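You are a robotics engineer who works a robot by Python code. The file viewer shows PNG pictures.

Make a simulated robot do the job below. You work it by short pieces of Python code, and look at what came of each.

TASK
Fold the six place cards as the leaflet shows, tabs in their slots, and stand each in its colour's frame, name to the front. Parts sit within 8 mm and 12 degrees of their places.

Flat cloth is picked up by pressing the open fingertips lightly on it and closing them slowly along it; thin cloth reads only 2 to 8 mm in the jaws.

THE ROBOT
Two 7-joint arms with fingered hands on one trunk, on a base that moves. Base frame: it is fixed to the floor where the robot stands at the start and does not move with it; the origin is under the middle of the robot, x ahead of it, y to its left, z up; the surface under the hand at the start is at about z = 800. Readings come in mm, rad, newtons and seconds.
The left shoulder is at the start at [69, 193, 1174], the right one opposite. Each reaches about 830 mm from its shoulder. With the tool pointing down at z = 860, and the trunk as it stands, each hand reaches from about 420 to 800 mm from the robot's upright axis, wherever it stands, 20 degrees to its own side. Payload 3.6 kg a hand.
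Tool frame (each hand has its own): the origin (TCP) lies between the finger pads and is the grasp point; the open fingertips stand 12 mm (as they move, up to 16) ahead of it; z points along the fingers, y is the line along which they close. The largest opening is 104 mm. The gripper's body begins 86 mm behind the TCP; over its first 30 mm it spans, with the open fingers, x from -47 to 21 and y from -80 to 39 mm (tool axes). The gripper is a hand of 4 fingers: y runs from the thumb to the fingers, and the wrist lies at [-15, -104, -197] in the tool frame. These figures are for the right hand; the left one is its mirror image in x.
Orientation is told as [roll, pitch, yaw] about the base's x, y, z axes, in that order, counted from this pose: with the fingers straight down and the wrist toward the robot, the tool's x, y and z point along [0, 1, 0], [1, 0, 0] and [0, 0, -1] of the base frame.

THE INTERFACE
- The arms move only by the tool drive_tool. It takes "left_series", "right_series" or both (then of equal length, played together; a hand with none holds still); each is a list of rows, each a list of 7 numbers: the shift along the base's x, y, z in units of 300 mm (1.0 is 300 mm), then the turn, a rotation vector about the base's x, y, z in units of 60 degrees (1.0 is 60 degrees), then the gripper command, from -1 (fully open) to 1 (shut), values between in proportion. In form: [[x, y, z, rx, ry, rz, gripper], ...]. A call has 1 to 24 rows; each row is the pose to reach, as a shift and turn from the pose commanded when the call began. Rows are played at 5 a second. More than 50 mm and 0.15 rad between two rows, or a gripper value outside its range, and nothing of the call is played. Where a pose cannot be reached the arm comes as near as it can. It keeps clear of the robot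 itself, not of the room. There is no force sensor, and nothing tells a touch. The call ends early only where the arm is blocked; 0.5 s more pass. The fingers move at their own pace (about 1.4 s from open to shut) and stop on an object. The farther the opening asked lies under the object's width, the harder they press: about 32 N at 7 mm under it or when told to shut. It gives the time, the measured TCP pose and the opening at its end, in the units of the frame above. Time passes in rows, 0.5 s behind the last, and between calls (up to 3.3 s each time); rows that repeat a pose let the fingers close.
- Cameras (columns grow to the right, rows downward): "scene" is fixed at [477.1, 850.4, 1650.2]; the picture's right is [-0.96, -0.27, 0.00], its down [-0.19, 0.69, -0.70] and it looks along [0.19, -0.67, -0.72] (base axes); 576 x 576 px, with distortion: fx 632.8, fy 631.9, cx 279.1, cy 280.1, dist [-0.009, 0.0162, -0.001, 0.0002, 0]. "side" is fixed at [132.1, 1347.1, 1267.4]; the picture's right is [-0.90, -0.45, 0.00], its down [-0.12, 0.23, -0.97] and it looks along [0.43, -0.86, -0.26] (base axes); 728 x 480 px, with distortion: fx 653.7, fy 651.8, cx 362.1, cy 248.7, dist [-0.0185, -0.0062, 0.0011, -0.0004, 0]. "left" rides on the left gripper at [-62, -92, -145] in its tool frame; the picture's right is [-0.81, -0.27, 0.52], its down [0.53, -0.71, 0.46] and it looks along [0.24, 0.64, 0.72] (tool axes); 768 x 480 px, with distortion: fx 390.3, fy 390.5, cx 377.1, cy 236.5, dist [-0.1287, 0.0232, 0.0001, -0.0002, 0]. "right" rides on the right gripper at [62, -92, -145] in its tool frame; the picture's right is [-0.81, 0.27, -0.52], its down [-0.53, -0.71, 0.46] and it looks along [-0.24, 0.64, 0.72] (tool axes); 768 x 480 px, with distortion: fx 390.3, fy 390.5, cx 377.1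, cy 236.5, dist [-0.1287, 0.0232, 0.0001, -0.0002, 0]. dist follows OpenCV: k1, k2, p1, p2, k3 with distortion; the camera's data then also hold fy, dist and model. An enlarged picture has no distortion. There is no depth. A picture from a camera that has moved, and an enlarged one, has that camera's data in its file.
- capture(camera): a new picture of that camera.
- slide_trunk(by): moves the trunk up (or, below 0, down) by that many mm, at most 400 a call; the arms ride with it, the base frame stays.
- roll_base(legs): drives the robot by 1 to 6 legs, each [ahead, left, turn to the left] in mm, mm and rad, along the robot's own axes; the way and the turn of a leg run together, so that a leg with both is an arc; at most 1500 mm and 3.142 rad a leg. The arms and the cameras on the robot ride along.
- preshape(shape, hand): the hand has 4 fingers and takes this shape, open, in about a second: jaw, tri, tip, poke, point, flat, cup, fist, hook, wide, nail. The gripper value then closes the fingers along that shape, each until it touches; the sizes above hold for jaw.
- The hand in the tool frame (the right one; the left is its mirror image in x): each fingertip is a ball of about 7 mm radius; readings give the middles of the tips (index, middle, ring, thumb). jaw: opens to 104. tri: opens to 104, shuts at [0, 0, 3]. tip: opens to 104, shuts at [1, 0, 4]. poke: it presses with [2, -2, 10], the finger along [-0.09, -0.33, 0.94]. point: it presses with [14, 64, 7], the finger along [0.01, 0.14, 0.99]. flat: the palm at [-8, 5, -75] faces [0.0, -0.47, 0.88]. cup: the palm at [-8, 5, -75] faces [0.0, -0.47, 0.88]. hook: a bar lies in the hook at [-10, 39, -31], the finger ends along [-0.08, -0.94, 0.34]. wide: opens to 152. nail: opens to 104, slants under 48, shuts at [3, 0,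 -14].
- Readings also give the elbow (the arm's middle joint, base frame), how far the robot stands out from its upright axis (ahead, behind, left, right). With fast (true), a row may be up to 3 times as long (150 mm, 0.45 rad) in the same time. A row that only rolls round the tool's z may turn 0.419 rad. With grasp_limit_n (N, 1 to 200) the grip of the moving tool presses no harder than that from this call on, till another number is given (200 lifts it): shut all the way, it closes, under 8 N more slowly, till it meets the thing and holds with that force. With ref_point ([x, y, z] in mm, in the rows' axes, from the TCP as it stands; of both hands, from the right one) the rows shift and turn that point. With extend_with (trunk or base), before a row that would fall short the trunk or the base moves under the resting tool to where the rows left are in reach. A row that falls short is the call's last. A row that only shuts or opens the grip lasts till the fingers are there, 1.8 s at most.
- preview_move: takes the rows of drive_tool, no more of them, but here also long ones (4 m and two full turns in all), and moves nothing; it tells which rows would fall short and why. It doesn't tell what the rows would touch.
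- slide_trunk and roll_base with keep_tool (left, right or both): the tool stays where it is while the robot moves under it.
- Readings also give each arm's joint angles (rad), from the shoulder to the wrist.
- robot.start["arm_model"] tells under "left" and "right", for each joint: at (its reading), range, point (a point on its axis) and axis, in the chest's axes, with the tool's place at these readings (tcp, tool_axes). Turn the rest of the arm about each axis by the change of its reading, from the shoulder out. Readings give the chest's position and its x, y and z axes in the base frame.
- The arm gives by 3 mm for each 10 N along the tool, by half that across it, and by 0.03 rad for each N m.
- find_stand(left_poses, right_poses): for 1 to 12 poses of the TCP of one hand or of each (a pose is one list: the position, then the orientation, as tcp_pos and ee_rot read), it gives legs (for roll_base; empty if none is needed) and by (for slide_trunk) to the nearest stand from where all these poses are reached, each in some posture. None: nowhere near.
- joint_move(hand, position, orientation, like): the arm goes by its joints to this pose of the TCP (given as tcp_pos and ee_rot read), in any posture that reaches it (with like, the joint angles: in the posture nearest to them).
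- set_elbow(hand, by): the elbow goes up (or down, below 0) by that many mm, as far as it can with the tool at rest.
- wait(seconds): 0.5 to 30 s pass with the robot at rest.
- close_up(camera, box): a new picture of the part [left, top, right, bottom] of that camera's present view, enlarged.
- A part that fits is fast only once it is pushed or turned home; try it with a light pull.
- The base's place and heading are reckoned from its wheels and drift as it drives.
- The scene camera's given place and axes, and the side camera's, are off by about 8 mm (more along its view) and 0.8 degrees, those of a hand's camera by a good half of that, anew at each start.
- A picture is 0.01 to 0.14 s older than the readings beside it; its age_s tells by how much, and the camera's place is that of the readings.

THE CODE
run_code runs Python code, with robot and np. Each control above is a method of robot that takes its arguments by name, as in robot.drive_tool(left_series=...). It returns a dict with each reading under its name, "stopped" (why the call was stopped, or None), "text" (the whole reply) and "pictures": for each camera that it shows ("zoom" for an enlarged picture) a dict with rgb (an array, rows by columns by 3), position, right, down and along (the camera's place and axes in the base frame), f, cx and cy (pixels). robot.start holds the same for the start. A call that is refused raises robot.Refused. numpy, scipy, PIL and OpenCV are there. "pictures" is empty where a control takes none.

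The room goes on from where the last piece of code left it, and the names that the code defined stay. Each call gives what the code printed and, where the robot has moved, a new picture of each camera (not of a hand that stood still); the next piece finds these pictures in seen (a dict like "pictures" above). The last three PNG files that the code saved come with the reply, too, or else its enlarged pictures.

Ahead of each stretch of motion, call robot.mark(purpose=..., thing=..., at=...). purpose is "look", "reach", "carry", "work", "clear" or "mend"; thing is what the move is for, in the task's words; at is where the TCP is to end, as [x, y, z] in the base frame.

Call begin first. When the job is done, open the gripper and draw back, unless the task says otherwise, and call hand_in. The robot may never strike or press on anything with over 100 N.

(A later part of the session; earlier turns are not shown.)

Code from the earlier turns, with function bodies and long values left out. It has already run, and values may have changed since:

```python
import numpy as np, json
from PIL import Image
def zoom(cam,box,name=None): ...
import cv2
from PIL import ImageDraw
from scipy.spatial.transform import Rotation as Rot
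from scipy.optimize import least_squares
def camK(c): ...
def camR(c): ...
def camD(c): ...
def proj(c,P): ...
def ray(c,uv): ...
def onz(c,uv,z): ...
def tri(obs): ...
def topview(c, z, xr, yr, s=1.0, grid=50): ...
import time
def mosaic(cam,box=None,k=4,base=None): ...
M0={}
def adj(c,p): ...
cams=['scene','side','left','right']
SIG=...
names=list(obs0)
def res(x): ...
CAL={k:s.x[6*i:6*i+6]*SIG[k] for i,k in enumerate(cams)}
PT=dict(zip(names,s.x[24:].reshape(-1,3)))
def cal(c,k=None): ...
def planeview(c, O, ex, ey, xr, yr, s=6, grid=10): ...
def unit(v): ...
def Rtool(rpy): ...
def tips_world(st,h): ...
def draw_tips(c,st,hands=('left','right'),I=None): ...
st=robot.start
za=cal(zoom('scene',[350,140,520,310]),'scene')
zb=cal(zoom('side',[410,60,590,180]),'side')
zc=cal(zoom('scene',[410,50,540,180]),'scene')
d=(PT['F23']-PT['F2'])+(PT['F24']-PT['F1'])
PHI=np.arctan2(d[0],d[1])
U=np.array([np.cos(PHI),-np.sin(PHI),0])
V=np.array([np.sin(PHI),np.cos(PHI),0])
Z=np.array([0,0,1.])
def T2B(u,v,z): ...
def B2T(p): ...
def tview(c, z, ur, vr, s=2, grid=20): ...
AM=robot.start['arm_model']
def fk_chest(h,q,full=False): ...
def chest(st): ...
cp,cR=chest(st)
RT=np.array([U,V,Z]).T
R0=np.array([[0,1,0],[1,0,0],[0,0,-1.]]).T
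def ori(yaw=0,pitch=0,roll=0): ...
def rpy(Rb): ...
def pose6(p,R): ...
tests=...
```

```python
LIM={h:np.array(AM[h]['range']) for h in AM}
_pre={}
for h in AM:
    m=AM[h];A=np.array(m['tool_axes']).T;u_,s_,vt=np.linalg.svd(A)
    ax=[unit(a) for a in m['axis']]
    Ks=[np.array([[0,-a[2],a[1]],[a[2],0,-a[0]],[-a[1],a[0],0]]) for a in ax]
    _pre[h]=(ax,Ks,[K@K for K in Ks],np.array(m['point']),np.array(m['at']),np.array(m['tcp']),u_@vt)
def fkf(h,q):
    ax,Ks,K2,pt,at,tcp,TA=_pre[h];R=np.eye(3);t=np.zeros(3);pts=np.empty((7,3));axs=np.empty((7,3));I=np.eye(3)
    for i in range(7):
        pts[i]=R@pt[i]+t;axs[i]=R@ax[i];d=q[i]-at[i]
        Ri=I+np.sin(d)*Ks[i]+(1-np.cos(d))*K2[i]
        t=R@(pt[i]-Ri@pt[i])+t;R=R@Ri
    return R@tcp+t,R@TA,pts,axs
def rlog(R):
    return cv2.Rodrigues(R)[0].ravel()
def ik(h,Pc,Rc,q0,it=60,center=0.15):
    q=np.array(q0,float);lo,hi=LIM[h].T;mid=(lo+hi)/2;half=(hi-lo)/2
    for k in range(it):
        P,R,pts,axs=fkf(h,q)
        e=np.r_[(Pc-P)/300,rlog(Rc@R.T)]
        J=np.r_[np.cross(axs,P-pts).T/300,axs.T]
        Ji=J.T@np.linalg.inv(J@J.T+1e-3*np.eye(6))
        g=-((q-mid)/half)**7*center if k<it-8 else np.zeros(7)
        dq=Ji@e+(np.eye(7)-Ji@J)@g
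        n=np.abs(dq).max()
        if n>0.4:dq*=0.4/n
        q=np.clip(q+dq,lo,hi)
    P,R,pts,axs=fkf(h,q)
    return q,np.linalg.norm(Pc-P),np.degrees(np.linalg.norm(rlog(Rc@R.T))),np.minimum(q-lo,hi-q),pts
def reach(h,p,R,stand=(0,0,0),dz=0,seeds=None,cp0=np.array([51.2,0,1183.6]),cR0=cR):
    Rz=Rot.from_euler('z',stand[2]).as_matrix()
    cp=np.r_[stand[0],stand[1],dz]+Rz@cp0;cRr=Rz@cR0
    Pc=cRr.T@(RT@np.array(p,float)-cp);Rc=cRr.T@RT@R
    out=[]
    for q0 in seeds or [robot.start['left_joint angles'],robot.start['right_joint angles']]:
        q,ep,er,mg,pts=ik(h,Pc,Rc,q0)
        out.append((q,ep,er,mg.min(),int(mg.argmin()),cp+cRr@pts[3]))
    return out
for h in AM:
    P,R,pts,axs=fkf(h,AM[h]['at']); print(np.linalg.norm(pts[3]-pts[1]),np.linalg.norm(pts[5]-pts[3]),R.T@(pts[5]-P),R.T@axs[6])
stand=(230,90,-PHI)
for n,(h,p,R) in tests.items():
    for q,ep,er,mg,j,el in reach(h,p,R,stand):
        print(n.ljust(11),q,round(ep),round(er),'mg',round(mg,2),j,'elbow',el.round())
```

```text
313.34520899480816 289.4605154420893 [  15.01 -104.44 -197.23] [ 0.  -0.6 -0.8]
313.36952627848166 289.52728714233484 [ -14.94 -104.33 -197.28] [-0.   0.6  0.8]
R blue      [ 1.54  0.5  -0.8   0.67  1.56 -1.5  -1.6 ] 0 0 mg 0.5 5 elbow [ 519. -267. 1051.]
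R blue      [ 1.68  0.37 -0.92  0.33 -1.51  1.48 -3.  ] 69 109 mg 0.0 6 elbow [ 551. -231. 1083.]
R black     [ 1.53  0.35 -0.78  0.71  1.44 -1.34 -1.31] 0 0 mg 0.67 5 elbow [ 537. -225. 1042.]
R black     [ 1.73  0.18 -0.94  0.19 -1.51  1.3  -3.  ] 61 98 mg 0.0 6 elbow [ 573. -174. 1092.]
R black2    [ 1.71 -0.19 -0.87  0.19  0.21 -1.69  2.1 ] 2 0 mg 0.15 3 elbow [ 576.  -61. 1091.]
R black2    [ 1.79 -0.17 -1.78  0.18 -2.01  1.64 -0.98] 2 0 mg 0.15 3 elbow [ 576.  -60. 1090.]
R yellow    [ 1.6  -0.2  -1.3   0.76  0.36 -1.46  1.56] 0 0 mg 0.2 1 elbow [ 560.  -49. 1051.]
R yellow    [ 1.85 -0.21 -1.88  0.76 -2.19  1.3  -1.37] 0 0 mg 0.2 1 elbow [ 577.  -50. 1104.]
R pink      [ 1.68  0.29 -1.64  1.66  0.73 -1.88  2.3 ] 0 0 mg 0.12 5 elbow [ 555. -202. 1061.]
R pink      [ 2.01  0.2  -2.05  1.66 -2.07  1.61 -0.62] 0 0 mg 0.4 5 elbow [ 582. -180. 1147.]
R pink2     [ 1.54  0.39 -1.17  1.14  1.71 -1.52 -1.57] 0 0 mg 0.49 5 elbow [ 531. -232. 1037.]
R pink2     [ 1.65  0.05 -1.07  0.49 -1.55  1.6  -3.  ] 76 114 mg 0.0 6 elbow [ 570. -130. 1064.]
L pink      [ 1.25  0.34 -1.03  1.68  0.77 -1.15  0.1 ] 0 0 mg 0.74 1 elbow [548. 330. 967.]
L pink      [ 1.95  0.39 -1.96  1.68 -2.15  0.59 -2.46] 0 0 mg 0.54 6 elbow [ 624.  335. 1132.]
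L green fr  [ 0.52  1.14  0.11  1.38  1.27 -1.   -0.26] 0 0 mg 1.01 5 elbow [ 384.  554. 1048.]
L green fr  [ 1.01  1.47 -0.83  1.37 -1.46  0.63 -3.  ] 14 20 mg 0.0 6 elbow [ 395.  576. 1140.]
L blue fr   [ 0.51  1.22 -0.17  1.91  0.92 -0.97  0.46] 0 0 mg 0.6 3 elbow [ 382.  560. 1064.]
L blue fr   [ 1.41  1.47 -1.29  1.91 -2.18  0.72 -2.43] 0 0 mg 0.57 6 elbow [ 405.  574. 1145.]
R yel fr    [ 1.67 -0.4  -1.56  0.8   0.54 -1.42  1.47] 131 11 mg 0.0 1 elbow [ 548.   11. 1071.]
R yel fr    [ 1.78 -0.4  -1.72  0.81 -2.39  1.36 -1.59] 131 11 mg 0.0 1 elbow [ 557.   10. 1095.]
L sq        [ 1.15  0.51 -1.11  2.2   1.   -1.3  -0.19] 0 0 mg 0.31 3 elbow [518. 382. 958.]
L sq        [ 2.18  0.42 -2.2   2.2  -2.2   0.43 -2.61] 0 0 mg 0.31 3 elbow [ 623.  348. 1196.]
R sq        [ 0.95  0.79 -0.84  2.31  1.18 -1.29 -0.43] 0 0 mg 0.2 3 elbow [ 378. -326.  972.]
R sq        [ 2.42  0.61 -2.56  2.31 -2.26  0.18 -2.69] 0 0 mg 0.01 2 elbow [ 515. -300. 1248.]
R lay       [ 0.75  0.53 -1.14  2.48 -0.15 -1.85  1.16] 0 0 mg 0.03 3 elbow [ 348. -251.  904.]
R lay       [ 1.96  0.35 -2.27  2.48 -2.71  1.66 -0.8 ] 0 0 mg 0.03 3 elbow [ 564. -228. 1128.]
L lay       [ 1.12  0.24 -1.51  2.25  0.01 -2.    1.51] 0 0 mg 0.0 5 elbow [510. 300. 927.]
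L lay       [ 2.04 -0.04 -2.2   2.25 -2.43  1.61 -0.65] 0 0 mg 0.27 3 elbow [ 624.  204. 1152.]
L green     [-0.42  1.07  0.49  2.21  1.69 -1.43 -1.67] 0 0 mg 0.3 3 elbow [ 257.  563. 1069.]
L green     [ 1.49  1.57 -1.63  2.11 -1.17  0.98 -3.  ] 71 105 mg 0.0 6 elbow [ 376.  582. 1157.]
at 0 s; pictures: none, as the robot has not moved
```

```python
qL0=robot.start['left_joint angles']
qRs=[1.0,0.8,-0.8,2.0,1.2,-1.3,-0.4]
def press_ori(roll=60,head=0,pitch=19):
    # right hand, index side down, finger heading along +u
    return Rot.from_euler('z',head,degrees=True).as_matrix()@ori(90,0,-roll)@Rot.from_euler('x',-pitch,degrees=True).as_matrix()
print(press_ori()@np.array([-0.09,-0.33,0.94]), press_ori()@np.array([-17,-102,-207]), press_ori()@np.array([60,-90,-155]))
def scan(stand,ud=605):
    T={'green':('left',(418,420,812),ori(-110)),'lay0':('left',(ud,-12,825),ori(0)),'sq-30':('left',(ud,30,870),ori(-90,-30)),'sq':('left',(ud,65,848),ori(-90)),'sq+20':('left',(ud,110,865),ori(-90,20)),
    'press':('right',(ud-22,65,817),press_ori()),'frG':('left',(702,665,860),ori(0)),'frP':('left',(702,256,860),ori(0)),'reddrag':('left',(528,537,815),ori(-155)),'redpick':('left',(415,560,812),ori(-110)),
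    'pink':('left',(765,90,817),ori(-54)),'lay180':('left',(ud,10,822),ori(-180))}
    s=''
    for n,(h,p,R) in T.items():
        q,ep,er,mg,j,el=reach(h,p,R,stand,seeds=[qL0 if h=='left' else qRs])[0]
        s+=f" {n}:{'X%d'%ep if ep>2 or er>2 else '%.2f/%d'%(mg,j+1)}"
    print(stand,s)
for x in (100,150,200):
    for y in (0,60,120):
        scan((x,y,-0.1))
scan((150,60,0));scan((150,100,-0.25))
```

```text
[ 0.91 -0.01 -0.42] [-132.24 -163.84   95.98] [-131.55 -135.56    6.67]
(100, 0, -0.1)  green:0.47/6 lay0:0.43/6 sq-30:0.53/6 sq:0.68/6 sq+20:0.67/6 press:0.64/4 frG:X64 frP:0.75/6 reddrag:X15 redpick:0.23/6 pink:0.66/2 lay180:X301
(100, 60, -0.1)  green:0.53/6 lay0:0.44/6 sq-30:0.49/2 sq:0.72/6 sq+20:0.73/6 press:0.62/4 frG:X17 frP:0.69/6 reddrag:0.11/7 redpick:0.34/6 pink:0.52/2 lay180:X36
(100, 120, -0.1)  green:0.57/6 lay0:0.35/2 sq-30:0.28/2 sq:0.64/2 sq+20:0.78/2 press:0.65/4 frG:0.70/4 frP:0.66/6 reddrag:0.19/6 redpick:0.43/6 pink:0.30/2 lay180:X73
(150, 0, -0.1)  green:0.52/6 lay0:0.33/6 sq-30:0.54/6 sq:0.70/6 sq+20:0.72/6 press:0.49/4 frG:X23 frP:0.64/4 reddrag:0.05/7 redpick:0.33/6 pink:0.80/2 lay180:X348
(150, 60, -0.1)  green:0.59/4 lay0:0.34/6 sq-30:0.55/6 sq:0.73/6 sq+20:0.78/6 press:0.47/4 frG:0.75/4 frP:0.63/6 reddrag:0.19/6 redpick:0.43/6 pink:0.67/2 lay180:X367
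(150, 120, -0.1)  green:0.46/4 lay0:0.37/2 sq-30:0.36/2 sq:0.71/2 sq+20:0.84/6 press:0.50/4 frG:0.97/6 frP:0.58/6 reddrag:0.23/6 redpick:0.50/6 pink:0.53/2 lay180:X286
(200, 0, -0.1)  green:0.47/6 lay0:0.22/6 sq-30:0.55/6 sq:0.54/4 sq+20:0.60/4 press:0.36/4 frG:0.67/4 frP:0.44/4 reddrag:0.17/7 redpick:0.33/6 pink:0.88/6 lay180:X370
(200, 60, -0.1)  green:0.44/4 lay0:0.24/6 sq-30:0.55/6 sq:0.61/4 sq+20:0.60/4 press:0.34/4 frG:1.03/6 frP:0.45/4 reddrag:0.20/6 redpick:0.39/6 pink:0.77/2 lay180:X403
(200, 120, -0.1)  green:0.31/4 lay0:0.28/6 sq-30:0.39/2 sq:0.73/4 sq+20:0.65/4 press:0.37/4 frG:1.07/6 frP:0.49/4 reddrag:0.24/6 redpick:0.46/6 pink:0.63/2 lay180:X406
(150, 60, 0)  green:0.54/6 lay0:0.38/6 sq-30:0.42/2 sq:0.73/6 sq+20:0.76/6 press:0.42/4 frG:0.63/4 frP:0.64/6 reddrag:0.19/6 redpick:0.37/6 pink:0.53/2 lay180:X339
(150, 100, -0.25)  green:0.45/4 lay0:0.29/6 sq-30:0.54/6 sq:0.75/6 sq+20:0.71/4 press:0.57/4 frG:0.98/6 frP:0.55/4 reddrag:0.21/6 redpick:0.40/6 pink:0.78/2 lay180:0.25/6
at 0 s; pictures: none, as the robot has not moved
```

```python
robot.mark(purpose='reach',thing='place card (one finger to hold its middle panel down)',at=[580.,0.,820.])
st=robot.preshape(shape='poke',hand='right')
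print(st['text'])
zc=cal(zoom('scene',[410,50,540,180]),'scene');draw_tips(zc,st).save('a.png')
zb=cal(zoom('side',[470,90,592,190]),'side');draw_tips(zb,st).save('b.png')
```

```text
time_s: 1.6
left_tcp_pos: [463.8, 287.1, 1125.5]
left_ee_rot: [0.0, -0.001, 0.0]
left_opening: 103.8
left_shape: jaw
left_fingertips: [[-5.9, 57.7, 3.2], [10.5, 58.8, 4.2], [28.0, 59.7, 0.2], [1.0, -58.9, 2.5]]
left_joint angles: [1.515, 1.002, -0.305, 2.122, 1.173, -1.948, 0.672]
left_elbow: [234.6, 450.6, 1106.8]
right_tcp_pos: [409.3, -91.5, 1054.8]
right_ee_rot: [0.0, -0.001, 0.0]
right_opening: 0.1
right_shape: poke
right_fingertips: [[0.8, 7.7, 5.2], [-8.6, -3.5, -45.0], [-25.0, -7.4, -50.0], [10.3, 0.7, -37.6]]
right_joint angles: [1.899, 0.71, -1.072, 2.435, -2.03, 1.943, -1.656]
right_elbow: [320.2, -377.5, 1149.4]
trunk travel left (down, up): [-407.0, 129.0]
robot x, y, heading: [-0.3, 0.5, -0.004]
stands out: [540.0, 260.0, 530.0, 449.0]
chest position: [51.2, -0.3, 1183.6]
chest axes: [[0.8859, 0.0, -0.4639], [0.0, 1.0, 0.0], [0.4639, 0.0, 0.8859]]
at 2 s; pictures: scene, right, side, a.png, b.png
```

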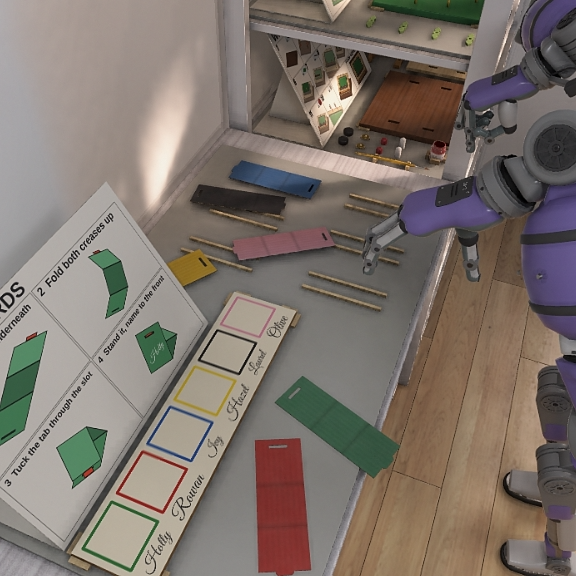

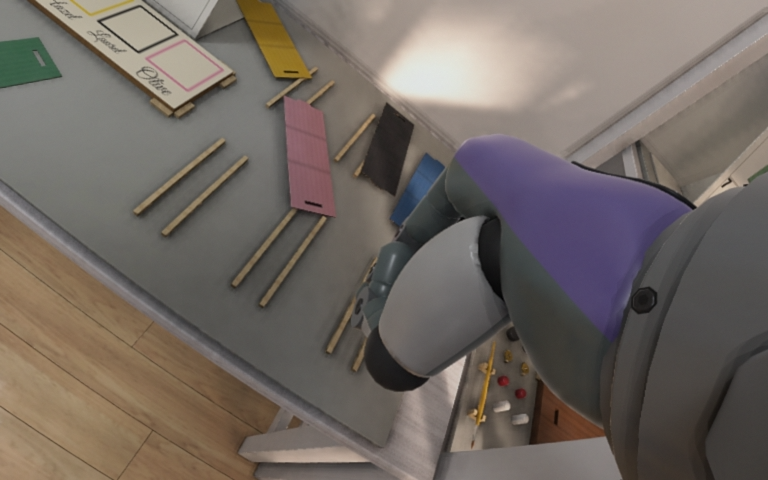

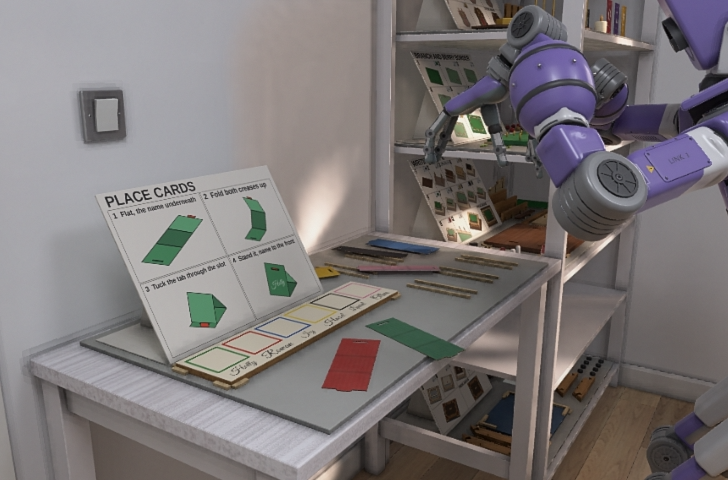

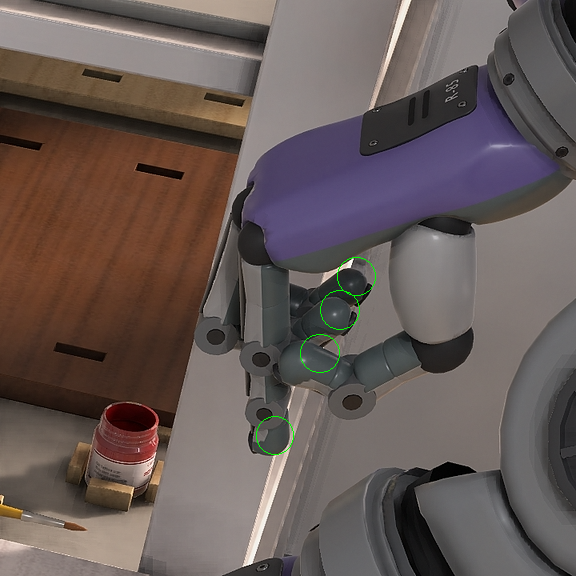

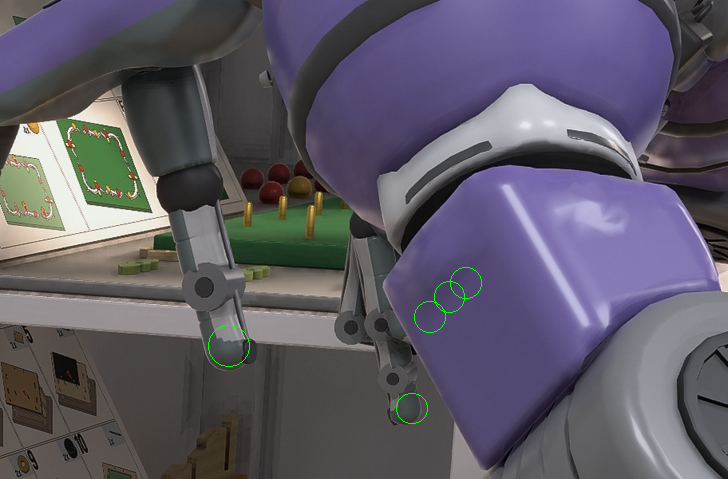

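```python
POKE_VIEWS=[(zc,dict(st)),(zb,dict(st)),(cal(zoom('right',[290,200,530,400]),'right'),dict(st))]
# --- motion helpers. W2B maps table (world) coordinates to the robot's reckoned base frame
W2B={'R':RT.copy(),'t':np.zeros(3)}
def toB(p,R=None):
    pb=W2B['R']@np.array(p,float)+W2B['t']
    return pb if R is None else (pb,W2B['R']@R)
def toW(pb,Rb=None):
    p=(np.array(pb,float)-W2B['t'])@W2B['R']
    return p if Rb is None else (p,W2B['R'].T@Rb)
def measB(h,s=None):
    s=s or st; return np.array(s[h+'_tcp_pos'],float),Rtool(s[h+'_ee_rot'])
def meas(h,s=None): return toW(*measB(h,s))
def tipsW(h,s=None): return toW(tips_world(s or st,h))
CMD={h:measB(h) for h in ('left','right')}; GRIP={'left':-1.,'right':1.}
def sync(*hs):
    for h in hs or ('left','right'): CMD[h]=measB(h)
def cmdW(h): return toW(*CMD[h])
def gval(o,mx=104.): return float(np.clip(1-2*o/mx,-1,1))
def show(h):
    p,R=meas(h);pc,Rc=cmdW(h)
    print(h,'tcp',p.round(1),'dev',(p-pc).round(1),np.degrees(rlog(R@Rc.T)).round(2),'open',st[h+'_opening'],'q',st[h+'_joint angles'])
S1=(150.,80.,-0.1)
Rz1=Rot.from_euler('z',S1[2]).as_matrix()
pw,Rw=np.array([500,-80,900.]),press_ori(55,0,0)
p_now=Rz1.T@(RT@pw-np.r_[S1[:2],0]);R_now=Rz1.T@RT@Rw
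q,ep,er,mg,j,el=reach('right',pw,Rw,S1,seeds=[qRs])[0]
print(p_now,rpy(R_now),q,ep,er,mg,el)
for pp in ([583,65,817],):
    print(reach('right',pp,Rw,S1,seeds=[q])[0])
```

```text
[ 358.1  -178.44  900.  ] [-0.96 -0.    1.56] [ 0.33  1.64 -0.7   2.51 -0.62 -0.4   0.48] 40.68665851470318 4.659357297772885 0.0 [ 190.37 -431.76 1173.78]
(array([ 0.71,  0.74, -0.95,  2.2 ,  0.08, -0.67, -0.58]), np.float64(1.2058310082691391e-13), np.float64(0.0), np.float64(0.31069062519121093), 3, array([ 250.68, -317.81,  938.  ]))
at 2 s; pictures: 103_zoom.png
```

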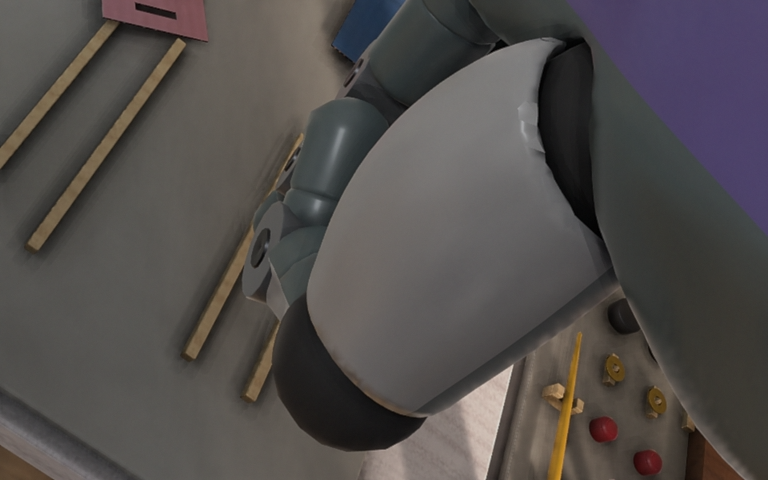

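```python
pw=np.array([575,-110,880.])
p_now=Rz1.T@(RT@pw-np.r_[S1[:2],0])
q,ep,er,mg,j,el=reach('right',pw,Rw,S1,seeds=[[0.7,0.8,-0.95,2.2,0.08,-0.67,-0.58]])[0]
print(p_now,q,ep,er,mg,el)
robot.mark(purpose='reach',thing='place card (finger ready to hold it down)',at=[float(x) for x in RT@pw])
st=robot.joint_move(hand='right',position=[float(x) for x in p_now],orientation=[float(x) for x in rpy(R_now)],like=[float(x) for x in q])
print(st['text'])
```

```text
[ 432.87 -209.02  880.  ] [ 0.48  1.46 -0.63  2.32  0.19 -0.18 -0.27] 3.2615691749702378e-12 0.0 0.19782064903425267 [ 191.91 -427.31 1121.44]
time_s: 4.7
left_tcp_pos: [463.9, 287.1, 1125.5]
left_ee_rot: [0.0, -0.001, 0.0]
left_opening: 103.8
left_shape: jaw
left_fingertips: [[-5.9, 57.7, 3.2], [10.5, 58.8, 4.2], [28.0, 59.7, 0.2], [1.0, -58.9, 2.5]]
left_joint angles: [1.518, 1.0, -0.305, 2.121, 1.175, -1.95, 0.672]
left_elbow: [233.3, 452.4, 1106.9]
right_tcp_pos: [433.9, -208.4, 878.8]
right_ee_rot: [-0.96, 0.0, 1.56]
right_opening: 0.1
right_shape: poke
right_fingertips: [[2.6, 0.7, 3.0], [-9.0, -2.4, -47.0], [-25.1, -7.1, -56.0], [6.8, -3.1, -41.3]]
right_joint angles: [0.513, 1.464, -0.667, 2.318, 0.129, -0.176, -0.206]
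right_elbow: [93.9, -498.5, 1122.9]
trunk travel left (down, up): [-407.0, 129.0]
robot x, y, heading: [-0.3, 0.5, -0.004]
stands out: [540.0, 260.0, 530.0, 570.0]
chest position: [51.4, -0.3, 1183.1]
chest axes: [[0.8855, 0.0, -0.4646], [0.0, 1.0, 0.0], [0.4646, 0.0, 0.8855]]
at 5 s; pictures: scene, right, side
```

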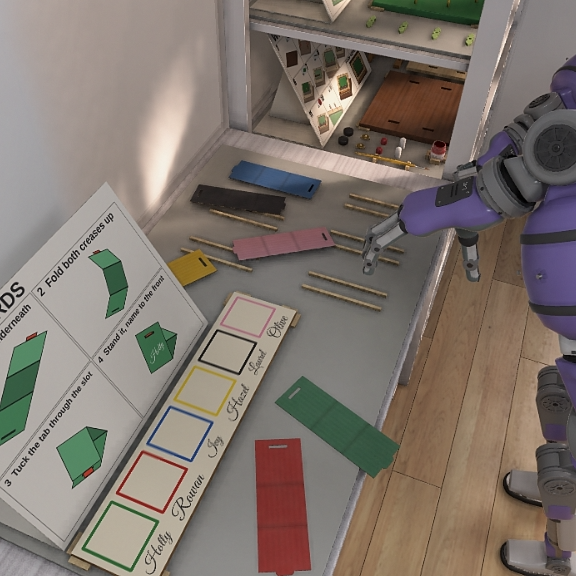

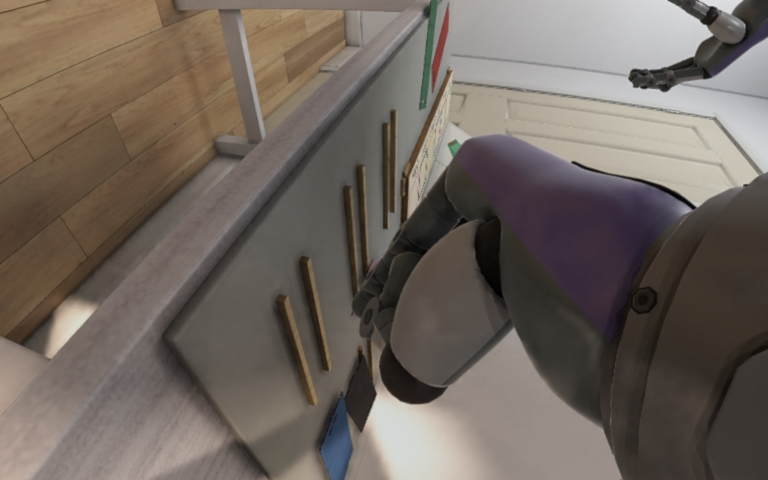

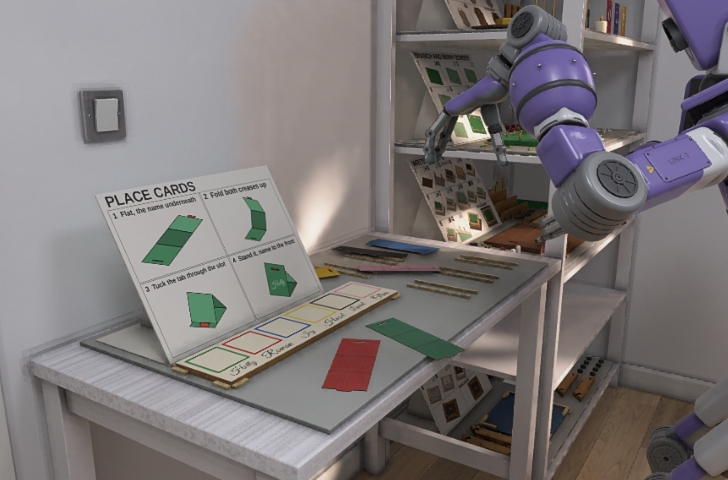

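```python
VIEWS=[]   # (raw camera picture, state, stand index)
def keep(z,cam,stand):
    z=dict(z);z['cam']=cam;z['st']={k:v for k,v in st.items() if k not in('pictures','text')};z['stand']=stand;VIEWS.append(z);return z
zr=keep(mosaic('right',[150,0,480,420],3),'right',0)
Image.fromarray(zr['rgb']).save('a.png')
robot.mark(purpose='reach',thing='place cards (stand within reach of them)',at=[640.,320.,1125.])
st=robot.roll_base(legs=[[150.,80.,-0.1]])
print(st['text'])
```

```text
time_s: 6.5
left_tcp_pos: [642.7, 309.2, 1125.3]
left_ee_rot: [0.0, -0.001, -0.107]
left_opening: 103.8
left_shape: jaw
left_fingertips: [[-5.9, 57.7, 3.2], [10.5, 58.8, 4.2], [28.0, 59.7, 0.2], [1.0, -58.9, 2.5]]
left_joint angles: [1.518, 1.0, -0.305, 2.121, 1.175, -1.95, 0.672]
left_elbow: [432.1, 495.2, 1109.4]
right_tcp_pos: [559.4, -182.0, 879.7]
right_ee_rot: [-0.962, 0.004, 1.455]
right_opening: 0.1
right_shape: poke
right_fingertips: [[2.6, 0.7, 3.0], [-9.0, -2.4, -47.0], [-25.1, -7.1, -56.0], [6.8, -3.1, -41.3]]
right_joint angles: [0.518, 1.463, -0.67, 2.318, 0.133, -0.178, -0.213]
right_elbow: [193.4, -436.3, 1122.5]
trunk travel left (down, up): [-407.0, 129.0]
robot x, y, heading: [150.7, 71.5, -0.104]
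stands out: [541.0, 260.0, 530.0, 570.0]
chest position: [202.4, 66.8, 1183.0]
chest axes: [[0.8803, -0.0941, -0.465], [0.1062, 0.9943, -0.0001], [0.4623, -0.0493, 0.8853]]
at 7 s; pictures: scene, right, left, side, a.png
```

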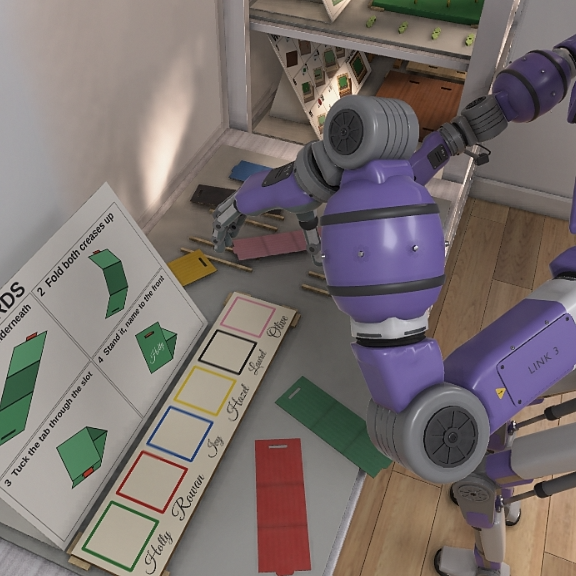

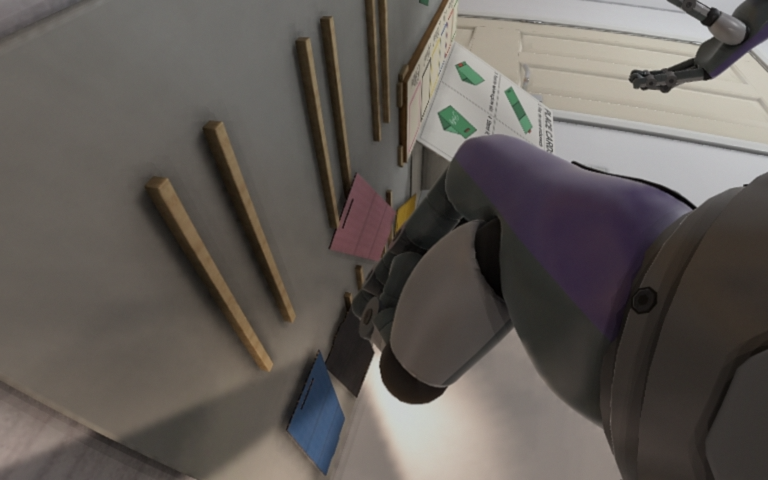

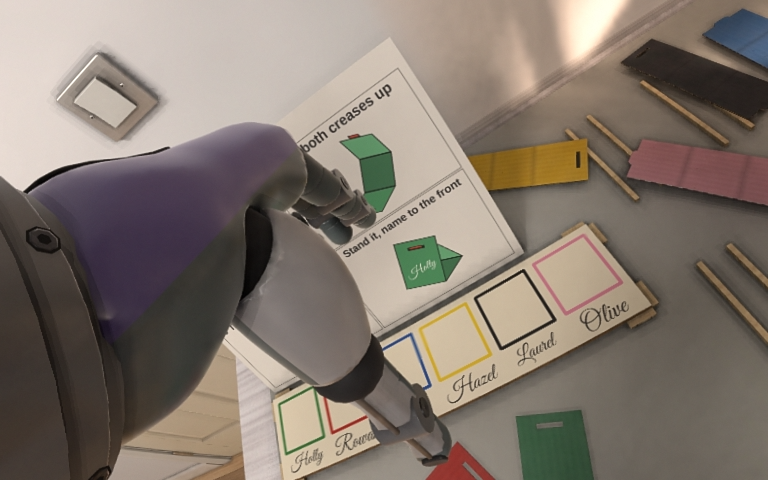

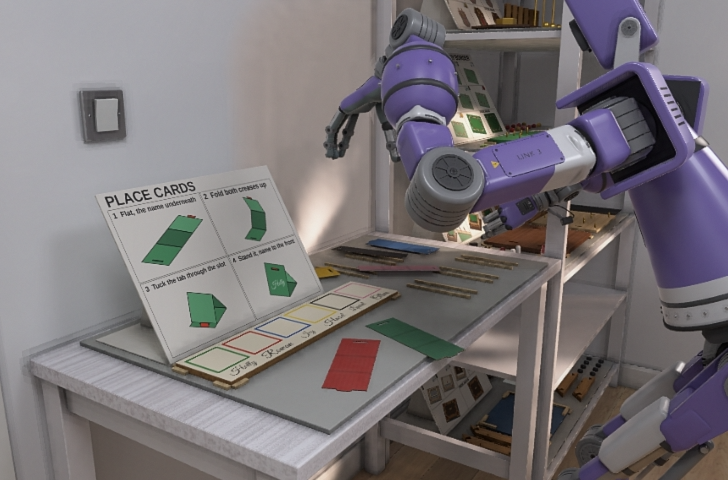

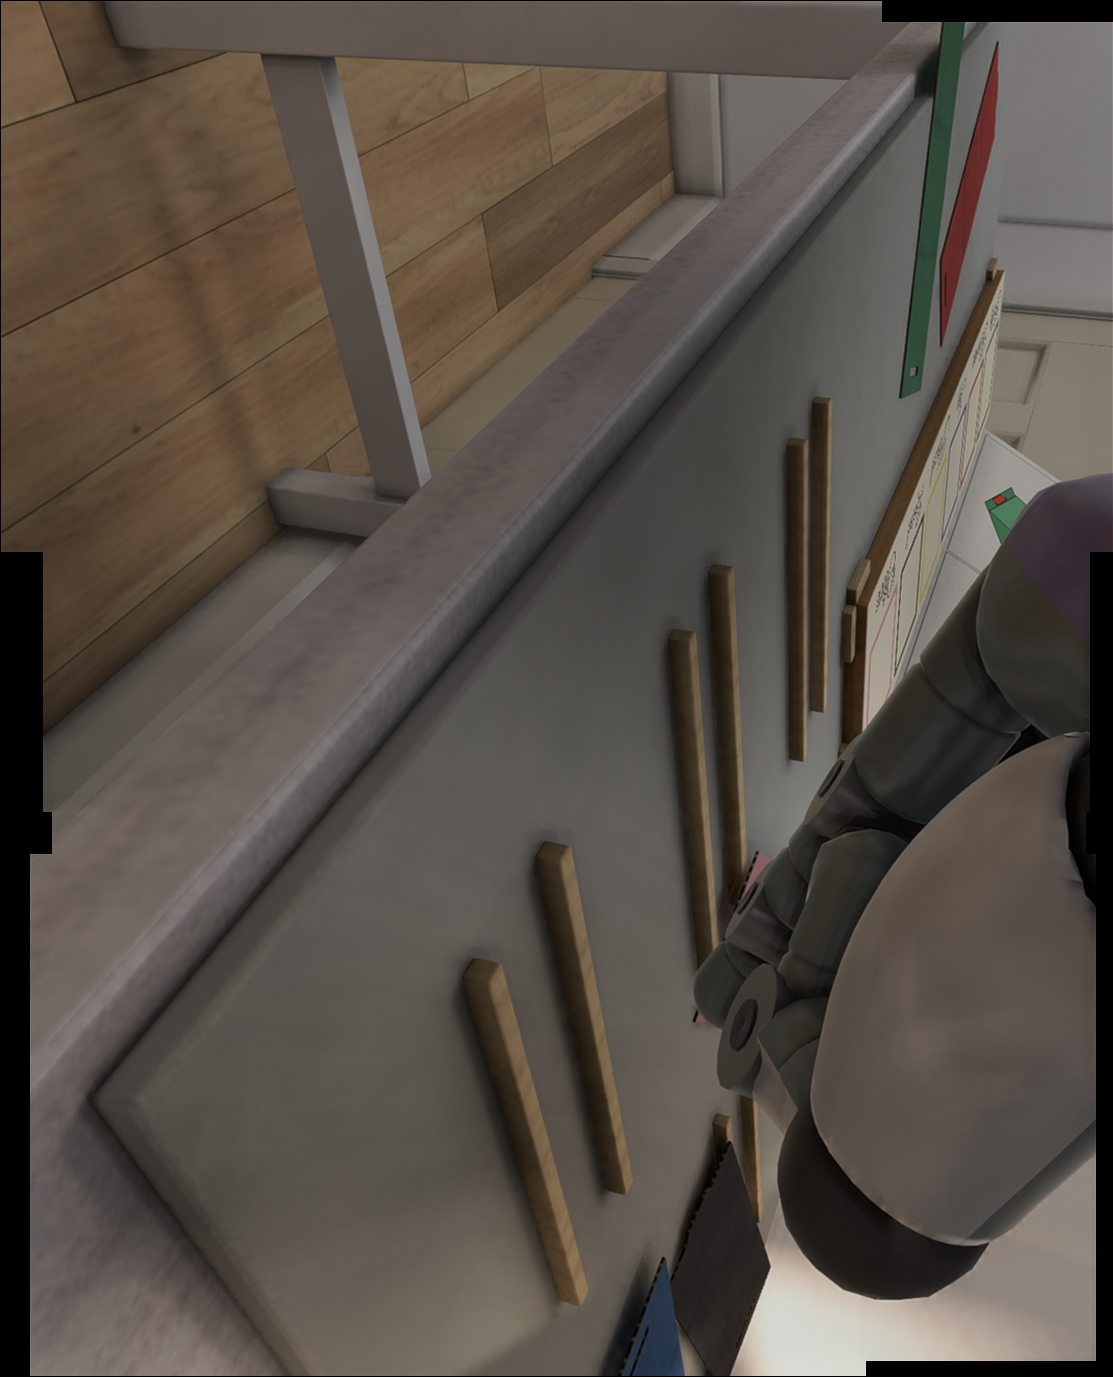

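```python
sync()
for k in cams: 
    z=dict(M0[k]);z['st']=None;z['stand']=0;VIEWS.append(z)
zl=keep(mosaic('left',[380,100,768,480],3),'left',1)
zr=keep(mosaic('right',[130,0,480,480],3),'right',1)
STAND={0:np.array([0,0,PHI]),1:np.array([0,0,PHI])}
def standRT(s): return Rot.from_euler('z',-s[2]).as_matrix(),np.array([s[0],s[1],0.])
def camW(z,cam=None,stand=None,CAL_=None,STAND_=None):
    """calibrated camera in table coordinates"""
    cam=cam or z['cam']; stand=z.get('stand',CUR[0]) if stand is None else stand
    if cam in('scene','side'): stand=0
    c=adj(z,(CAL_ or CAL)[cam]); R,t=standRT((STAND_ or STAND)[stand])
    c['position']=(c['position']-t)@R
    for a in('right','down','along'): c[a]=c[a]@R
    c['cam']=cam
    return c
CUR=[1]
WP=dict(zb=821.8,pitch=81.75,fu=76.,fv=72.,lw=4.,zr=817.,rv0=145.,rgap=35.7,rpitch=123.8,ru0=495.,ru1=744.,rl=149.,rw=6.)
def frame_c(i,W=None): W=W or WP; return np.array([702.6,256.6+i*W['pitch'],W['zb']])
def rect(c,a,b):
    return np.array([c+[a/2,b/2,0],c+[-a/2,b/2,0],c+[-a/2,-b/2,0],c+[a/2,-b/2,0]])
def world_polys(W):
    out=[]
    for i in range(6):
        out.append(('fo',rect(frame_c(i,W),W['fu'],W['fv'])))
        out.append(('fi',rect(frame_c(i,W),W['fu']-2*W['lw'],W['fv']-2*W['lw'])[::-1]))
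    for u0 in (W['ru0'],W['ru1']):
        for i in range(3):
            for j in range(2):
                out.append(('r',rect(np.array([u0+W['rl']/2,W['rv0']-i*W['rpitch']-j*W['rgap'],W['zr']]),W['rl'],W['rw'])))
    return out
def overlay(c,polys,col=(0,255,255),I=None,scale=1):
    I=I or Image.fromarray(c['rgb']).resize((int(c['rgb'].shape[1]*scale),int(c['rgb'].shape[0]*scale)),Image.BICUBIC);d=ImageDraw.Draw(I)
    for P in polys:
        if isinstance(P,tuple):P=P[1]
        uv=proj(c,P)
        if (uv<-5000).any(): continue
        uv=(uv+0.5)*scale-0.5
        d.line([tuple(x) for x in np.r_[uv,uv[:1]]],fill=col,width=1)
    return I
overlay(camW(zl),world_polys(WP),scale=0.9).save('a.png')
overlay(camW(zr),world_polys(WP),scale=0.8).save('b.png')
```

```text
at 7 s; pictures: a.png, b.png
```

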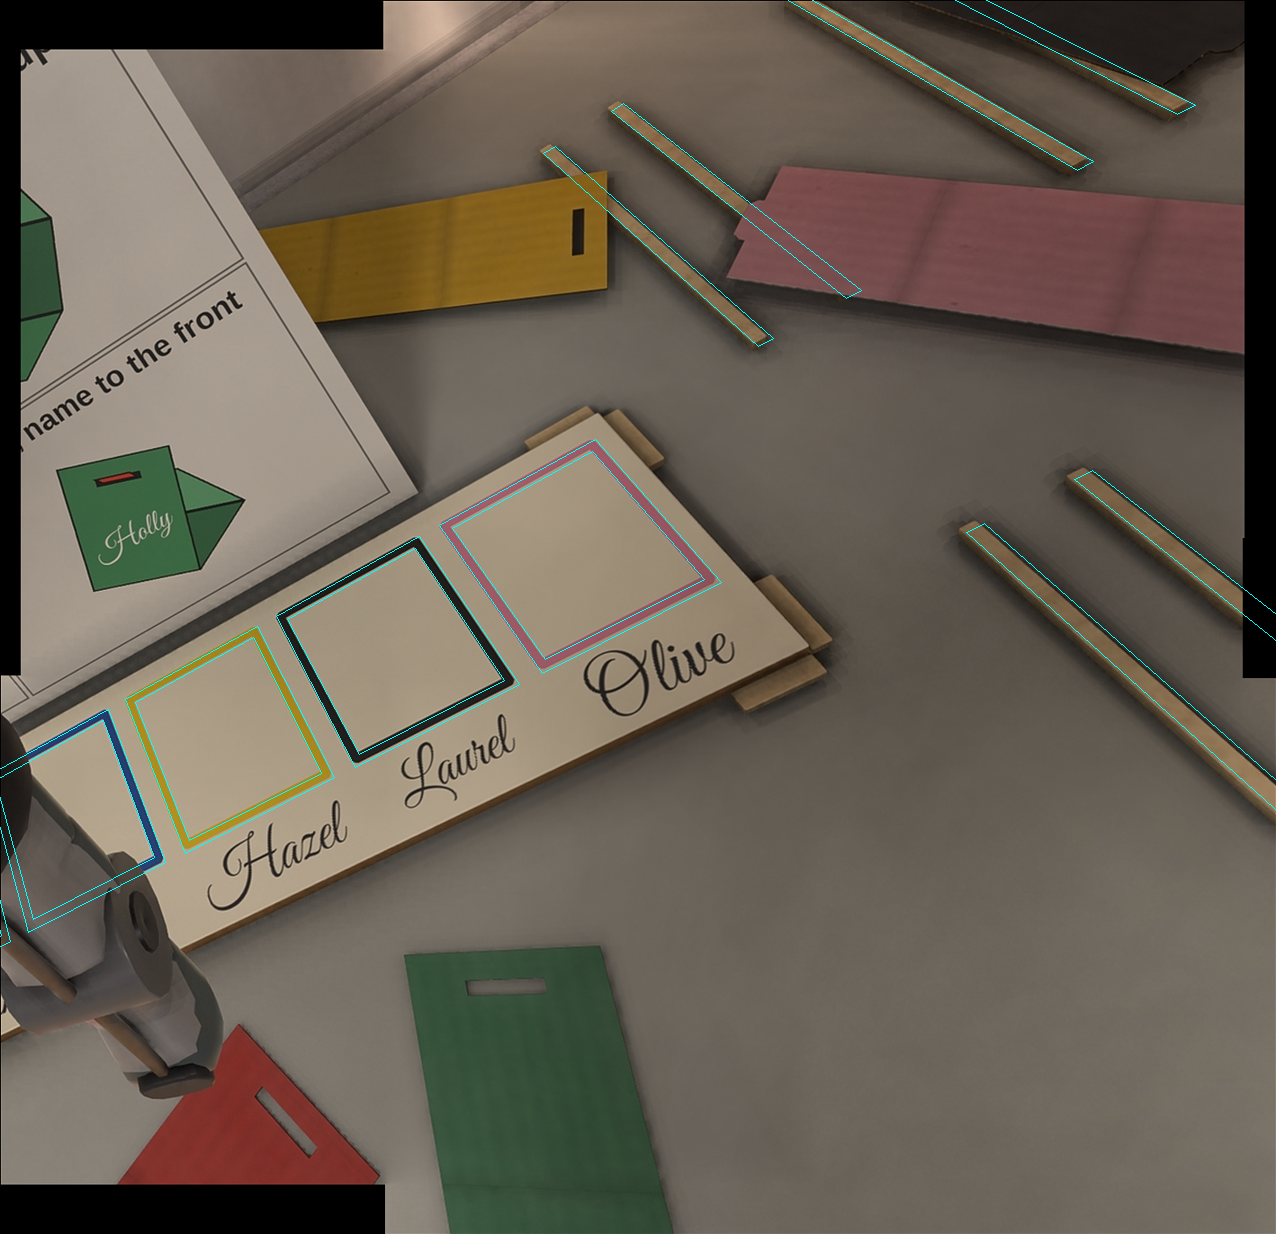

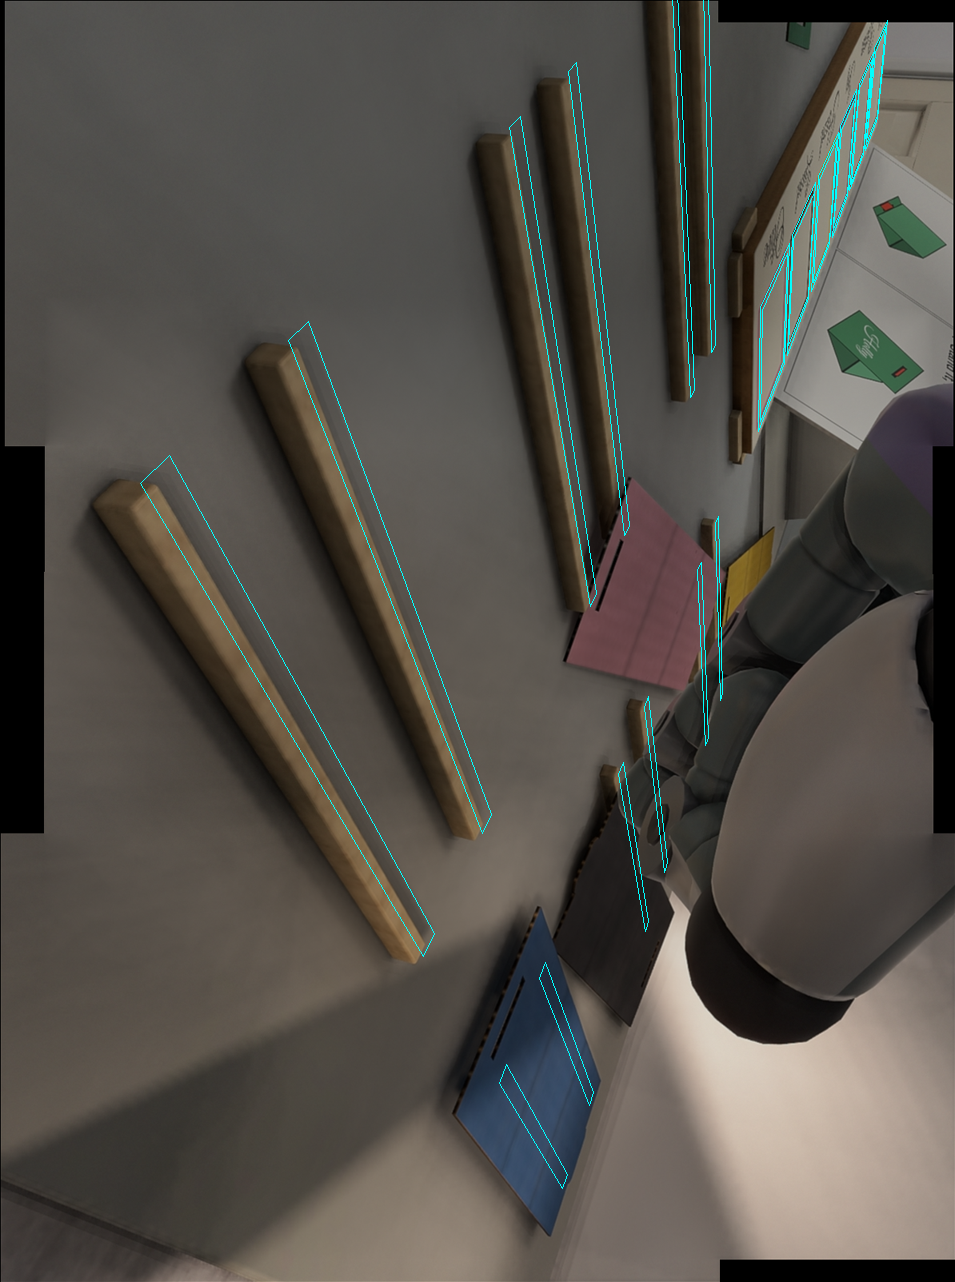

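```python
from scipy.ndimage import map_coordinates, gaussian_filter1d
def feat(z):
    if '_f' not in z:
        a=cv2.GaussianBlur(z['rgb'].astype(np.float32),(0,0),0.8)+4
        z['_f']=np.log(a)
    return z['_f']
def samples_world(W):
    """edge samples: point, tangent, outward normal, kind, face normals"""
    S=[]
    for kind,P in world_polys(W):
        if kind=='r':continue
        for a,b in zip(P,np.roll(P,-1,0)):
            t=unit(b-a);n=np.cross(t,Z)
            for f in np.linspace(0.15,0.85,5): S.append(np.r_[a+(b-a)*f,t,n,0,0,0,0])
    for kind,P in world_polys(W):
        if kind!='r':continue
        for a,b in zip(P,np.roll(P,-1,0)):
            t=unit(b-a);n=np.cross(t,Z);L=np.linalg.norm(b-a)
            for f in (np.linspace(0.05,0.95,9) if L>20 else (0.35,0.5,0.65)):
                p=a+(b-a)*f
                S.append(np.r_[p,t,n,1,n])                       # top edge: silhouette if the side face looks away
                S.append(np.r_[p-[0,0,W['zr']-W['zm']],t,n,2,n])   # foot edge: silhouette if the side face looks at us
    return np.array(S)
def measure_world(z,c,S,rng):
    P,T,N,kind=S[:,:3],S[:,3:6],S[:,6:9],S[:,9]
    tocam=c['position']-P; dist=np.linalg.norm(tocam,axis=1); fac=(tocam*N).sum(1)/dist
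    ok=(kind==0)|((kind==1)&(fac<-0.03))|((kind==2)&(fac>0.1))
    ok&=~((kind==0)&(tocam[:,2]/dist<0.3))
    uv=proj(c,P);tu=proj(c,P+T*0.5)-uv;tu/=np.linalg.norm(tu,axis=1)[:,None]+1e-9
    nu=np.c_[tu[:,1],-tu[:,0]]; sg=np.sign(((proj(c,P+N*0.5)-uv)*nu).sum(1)); nu*=sg[:,None]
    H,Wd=z['rgb'].shape[:2];F=feat(z);out=[]
    for i in np.where(ok&(uv[:,0]>20)&(uv[:,1]>20)&(uv[:,0]<Wd-20)&(uv[:,1]<H-20))[0]:
        pm=c['f']/dist[i]; r=rng*pm*(1 if kind[i] else 0.6)+3
        ts=np.arange(-r,r+.1,0.5); xy=uv[i]+ts[:,None]*nu[i]
        pr=np.stack([np.mean([map_coordinates(F[...,k],(xy+o*tu[i])[:,::-1].T,order=1) for o in(-2,0,2)],0) for k in range(3)],1)
        if pr.min()<1.6: continue
        sig=-(pr[:,0]-pr[:,2]) if kind[i] else np.exp(pr).sum(1)/np.exp(pr).sum(1).max()
        g=gaussian_filter1d(sig,2,order=1,mode='nearest');j=g.argmax()
        if j<2 or j>len(g)-3 or g[j]<(0.012 if kind[i] else 0.012):continue
        if kind[i] and not(0.25<(pr[max(0,j-6),0]-pr[max(0,j-6),2])<1.1 and abs(pr[min(len(g)-1,j+8),0]-pr[min(len(g)-1,j+8),2])<0.35): continue
        d=0.5*(g[j-1]-g[j+1])/(g[j-1]-2*g[j]+g[j+1])
        out.append((i,uv[i]+(ts[j]+0.5*d)*nu[i],nu[i],max(1.0,pm*(0.5 if kind[i] else 0.2))*(1.5 if kind[i] else 1)))
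    if not out: return None
    return [np.array([o[k] for o in out]) for k in range(4)]
WP['zm']=809.;WP['rl']=150.
WK=list(WP)
WSIG=dict(zb=5,pitch=1,fu=2,fv=2,lw=1,zr=5,rv0=3,rgap=2,rpitch=2,ru0=3,ru1=3,rl=2,rw=1,zm=5)
WP0=dict(WP)
TIPOBS=[]  # (view, hand, tip index, uv, sigma mm)
def ba(rng,views=None,verbose=True):
    global CAL,STAND,WP
    views=views or VIEWS
    S=samples_world(WP); M=[measure_world(z,camW(z),S,rng) for z in views]
    sk=sorted(STAND)
    def unpack(x):
        C={k:x[6*i:6*i+6]*SIG[k] for i,k in enumerate(cams)}
        St={k:x[24+3*i:27+3*i]*[1,1,0.001] for i,k in enumerate(sk)}
        W=dict(zip(WK,x[24+3*len(sk):]));return C,St,W
    def res(x):
        C,St,W=unpack(x);S=samples_world(W);r=[x[:24],[(W[k]-WP0[k])/WSIG[k] for k in WK],[(W['zr']-W['zm']-8)/1.0]]
        for k in sk[1:]: r.append((St[k]-St[0])/[6,6,0.01])
        for z,m in zip(views,M):
            if m is None:continue
            c=camW(z,CAL_=C,STAND_=St)
            r.append(((proj(c,S[m[0],:3])-m[1])*m[2]).sum(1)/m[3]/max(1,np.sqrt(len(m[0])/60)))
        for z,h,i,uv,sg in TIPOBS:
            c=camW(z,CAL_=C,STAND_=St);R,t=standRT(St[z['stand']]);p=(tips_world(z['st'],h)[i]-t)@R
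            r.append((proj(c,p)[0]-uv)/(sg*c['f']/np.linalg.norm(p-c['position'])))
        return np.concatenate(r)
    x0=np.r_[np.concatenate([CAL[k]/SIG[k] for k in cams]),np.concatenate([STAND[k]/[1,1,0.001] for k in sk]),[WP[k] for k in WK]]
    s=least_squares(res,x0,loss='cauchy',f_scale=1.5,max_nfev=12)
    CAL,STAND,WP=unpack(s.x)
    if verbose:
        S=samples_world(WP)
        for z,m in zip(views,M):
            if m is None: continue
            c=camW(z);e=((proj(c,S[m[0],:3])-m[1])*m[2]).sum(1)*np.linalg.norm(S[m[0],:3]-c['position'],axis=1)/c['f']
            print(z['cam'],z['stand'],len(e),'med|e| mm',np.median(np.abs(e)).round(2),end=' ; ')
        print()
        for k in cams: print(k,CAL[k][:3],np.degrees(CAL[k][3:]))
        print({k:(v*[1,1,57.3]).round(2) for k,v in STAND.items()},{k:round(float(v),2) for k,v in WP.items()})
t=time.time()
ba(5,verbose=False);ba(3,verbose=False);ba(1.5);print(time.time()-t)
overlay(camW(zr),world_polys(WP),scale=0.7).save('b.png')
```

```text
right 0 162 med|e| mm 0.22 ; scene 0 414 med|e| mm 0.06 ; side 0 481 med|e| mm 0.1 ; left 0 293 med|e| mm 0.08 ; right 0 274 med|e| mm 0.14 ; left 1 230 med|e| mm 0.1 ; right 1 150 med|e| mm 0.16 ; 
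scene [-9.02 -6.26 -1.43] [-0.51  0.12 -0.65]
side [0.46 1.86 4.38] [ 0.05 -0.11 -0.12]
left [-1.53  0.86  3.22] [ 0.15  0.25 -0.5 ]
right [ 2.12  0.64 -4.07] [-0.16 -0.07  0.07]
{0: array([0.44, 0.22, 6.22]), 1: array([ 1.58, -0.43,  6.18])} {'zb': 820.75, 'pitch': 81.86, 'fu': 75.93, 'fv': 72.09, 'lw': 3.95, 'zr': 815.49, 'rv0': 144.87, 'rgap': 35.82, 'rpitch': 124.52, 'ru0': 495.44, 'ru1': 745.25, 'rl': 149.95, 'rw': 6.38, 'zm': 809.5}
31.902835607528687
at 7 s; pictures: b.png
```

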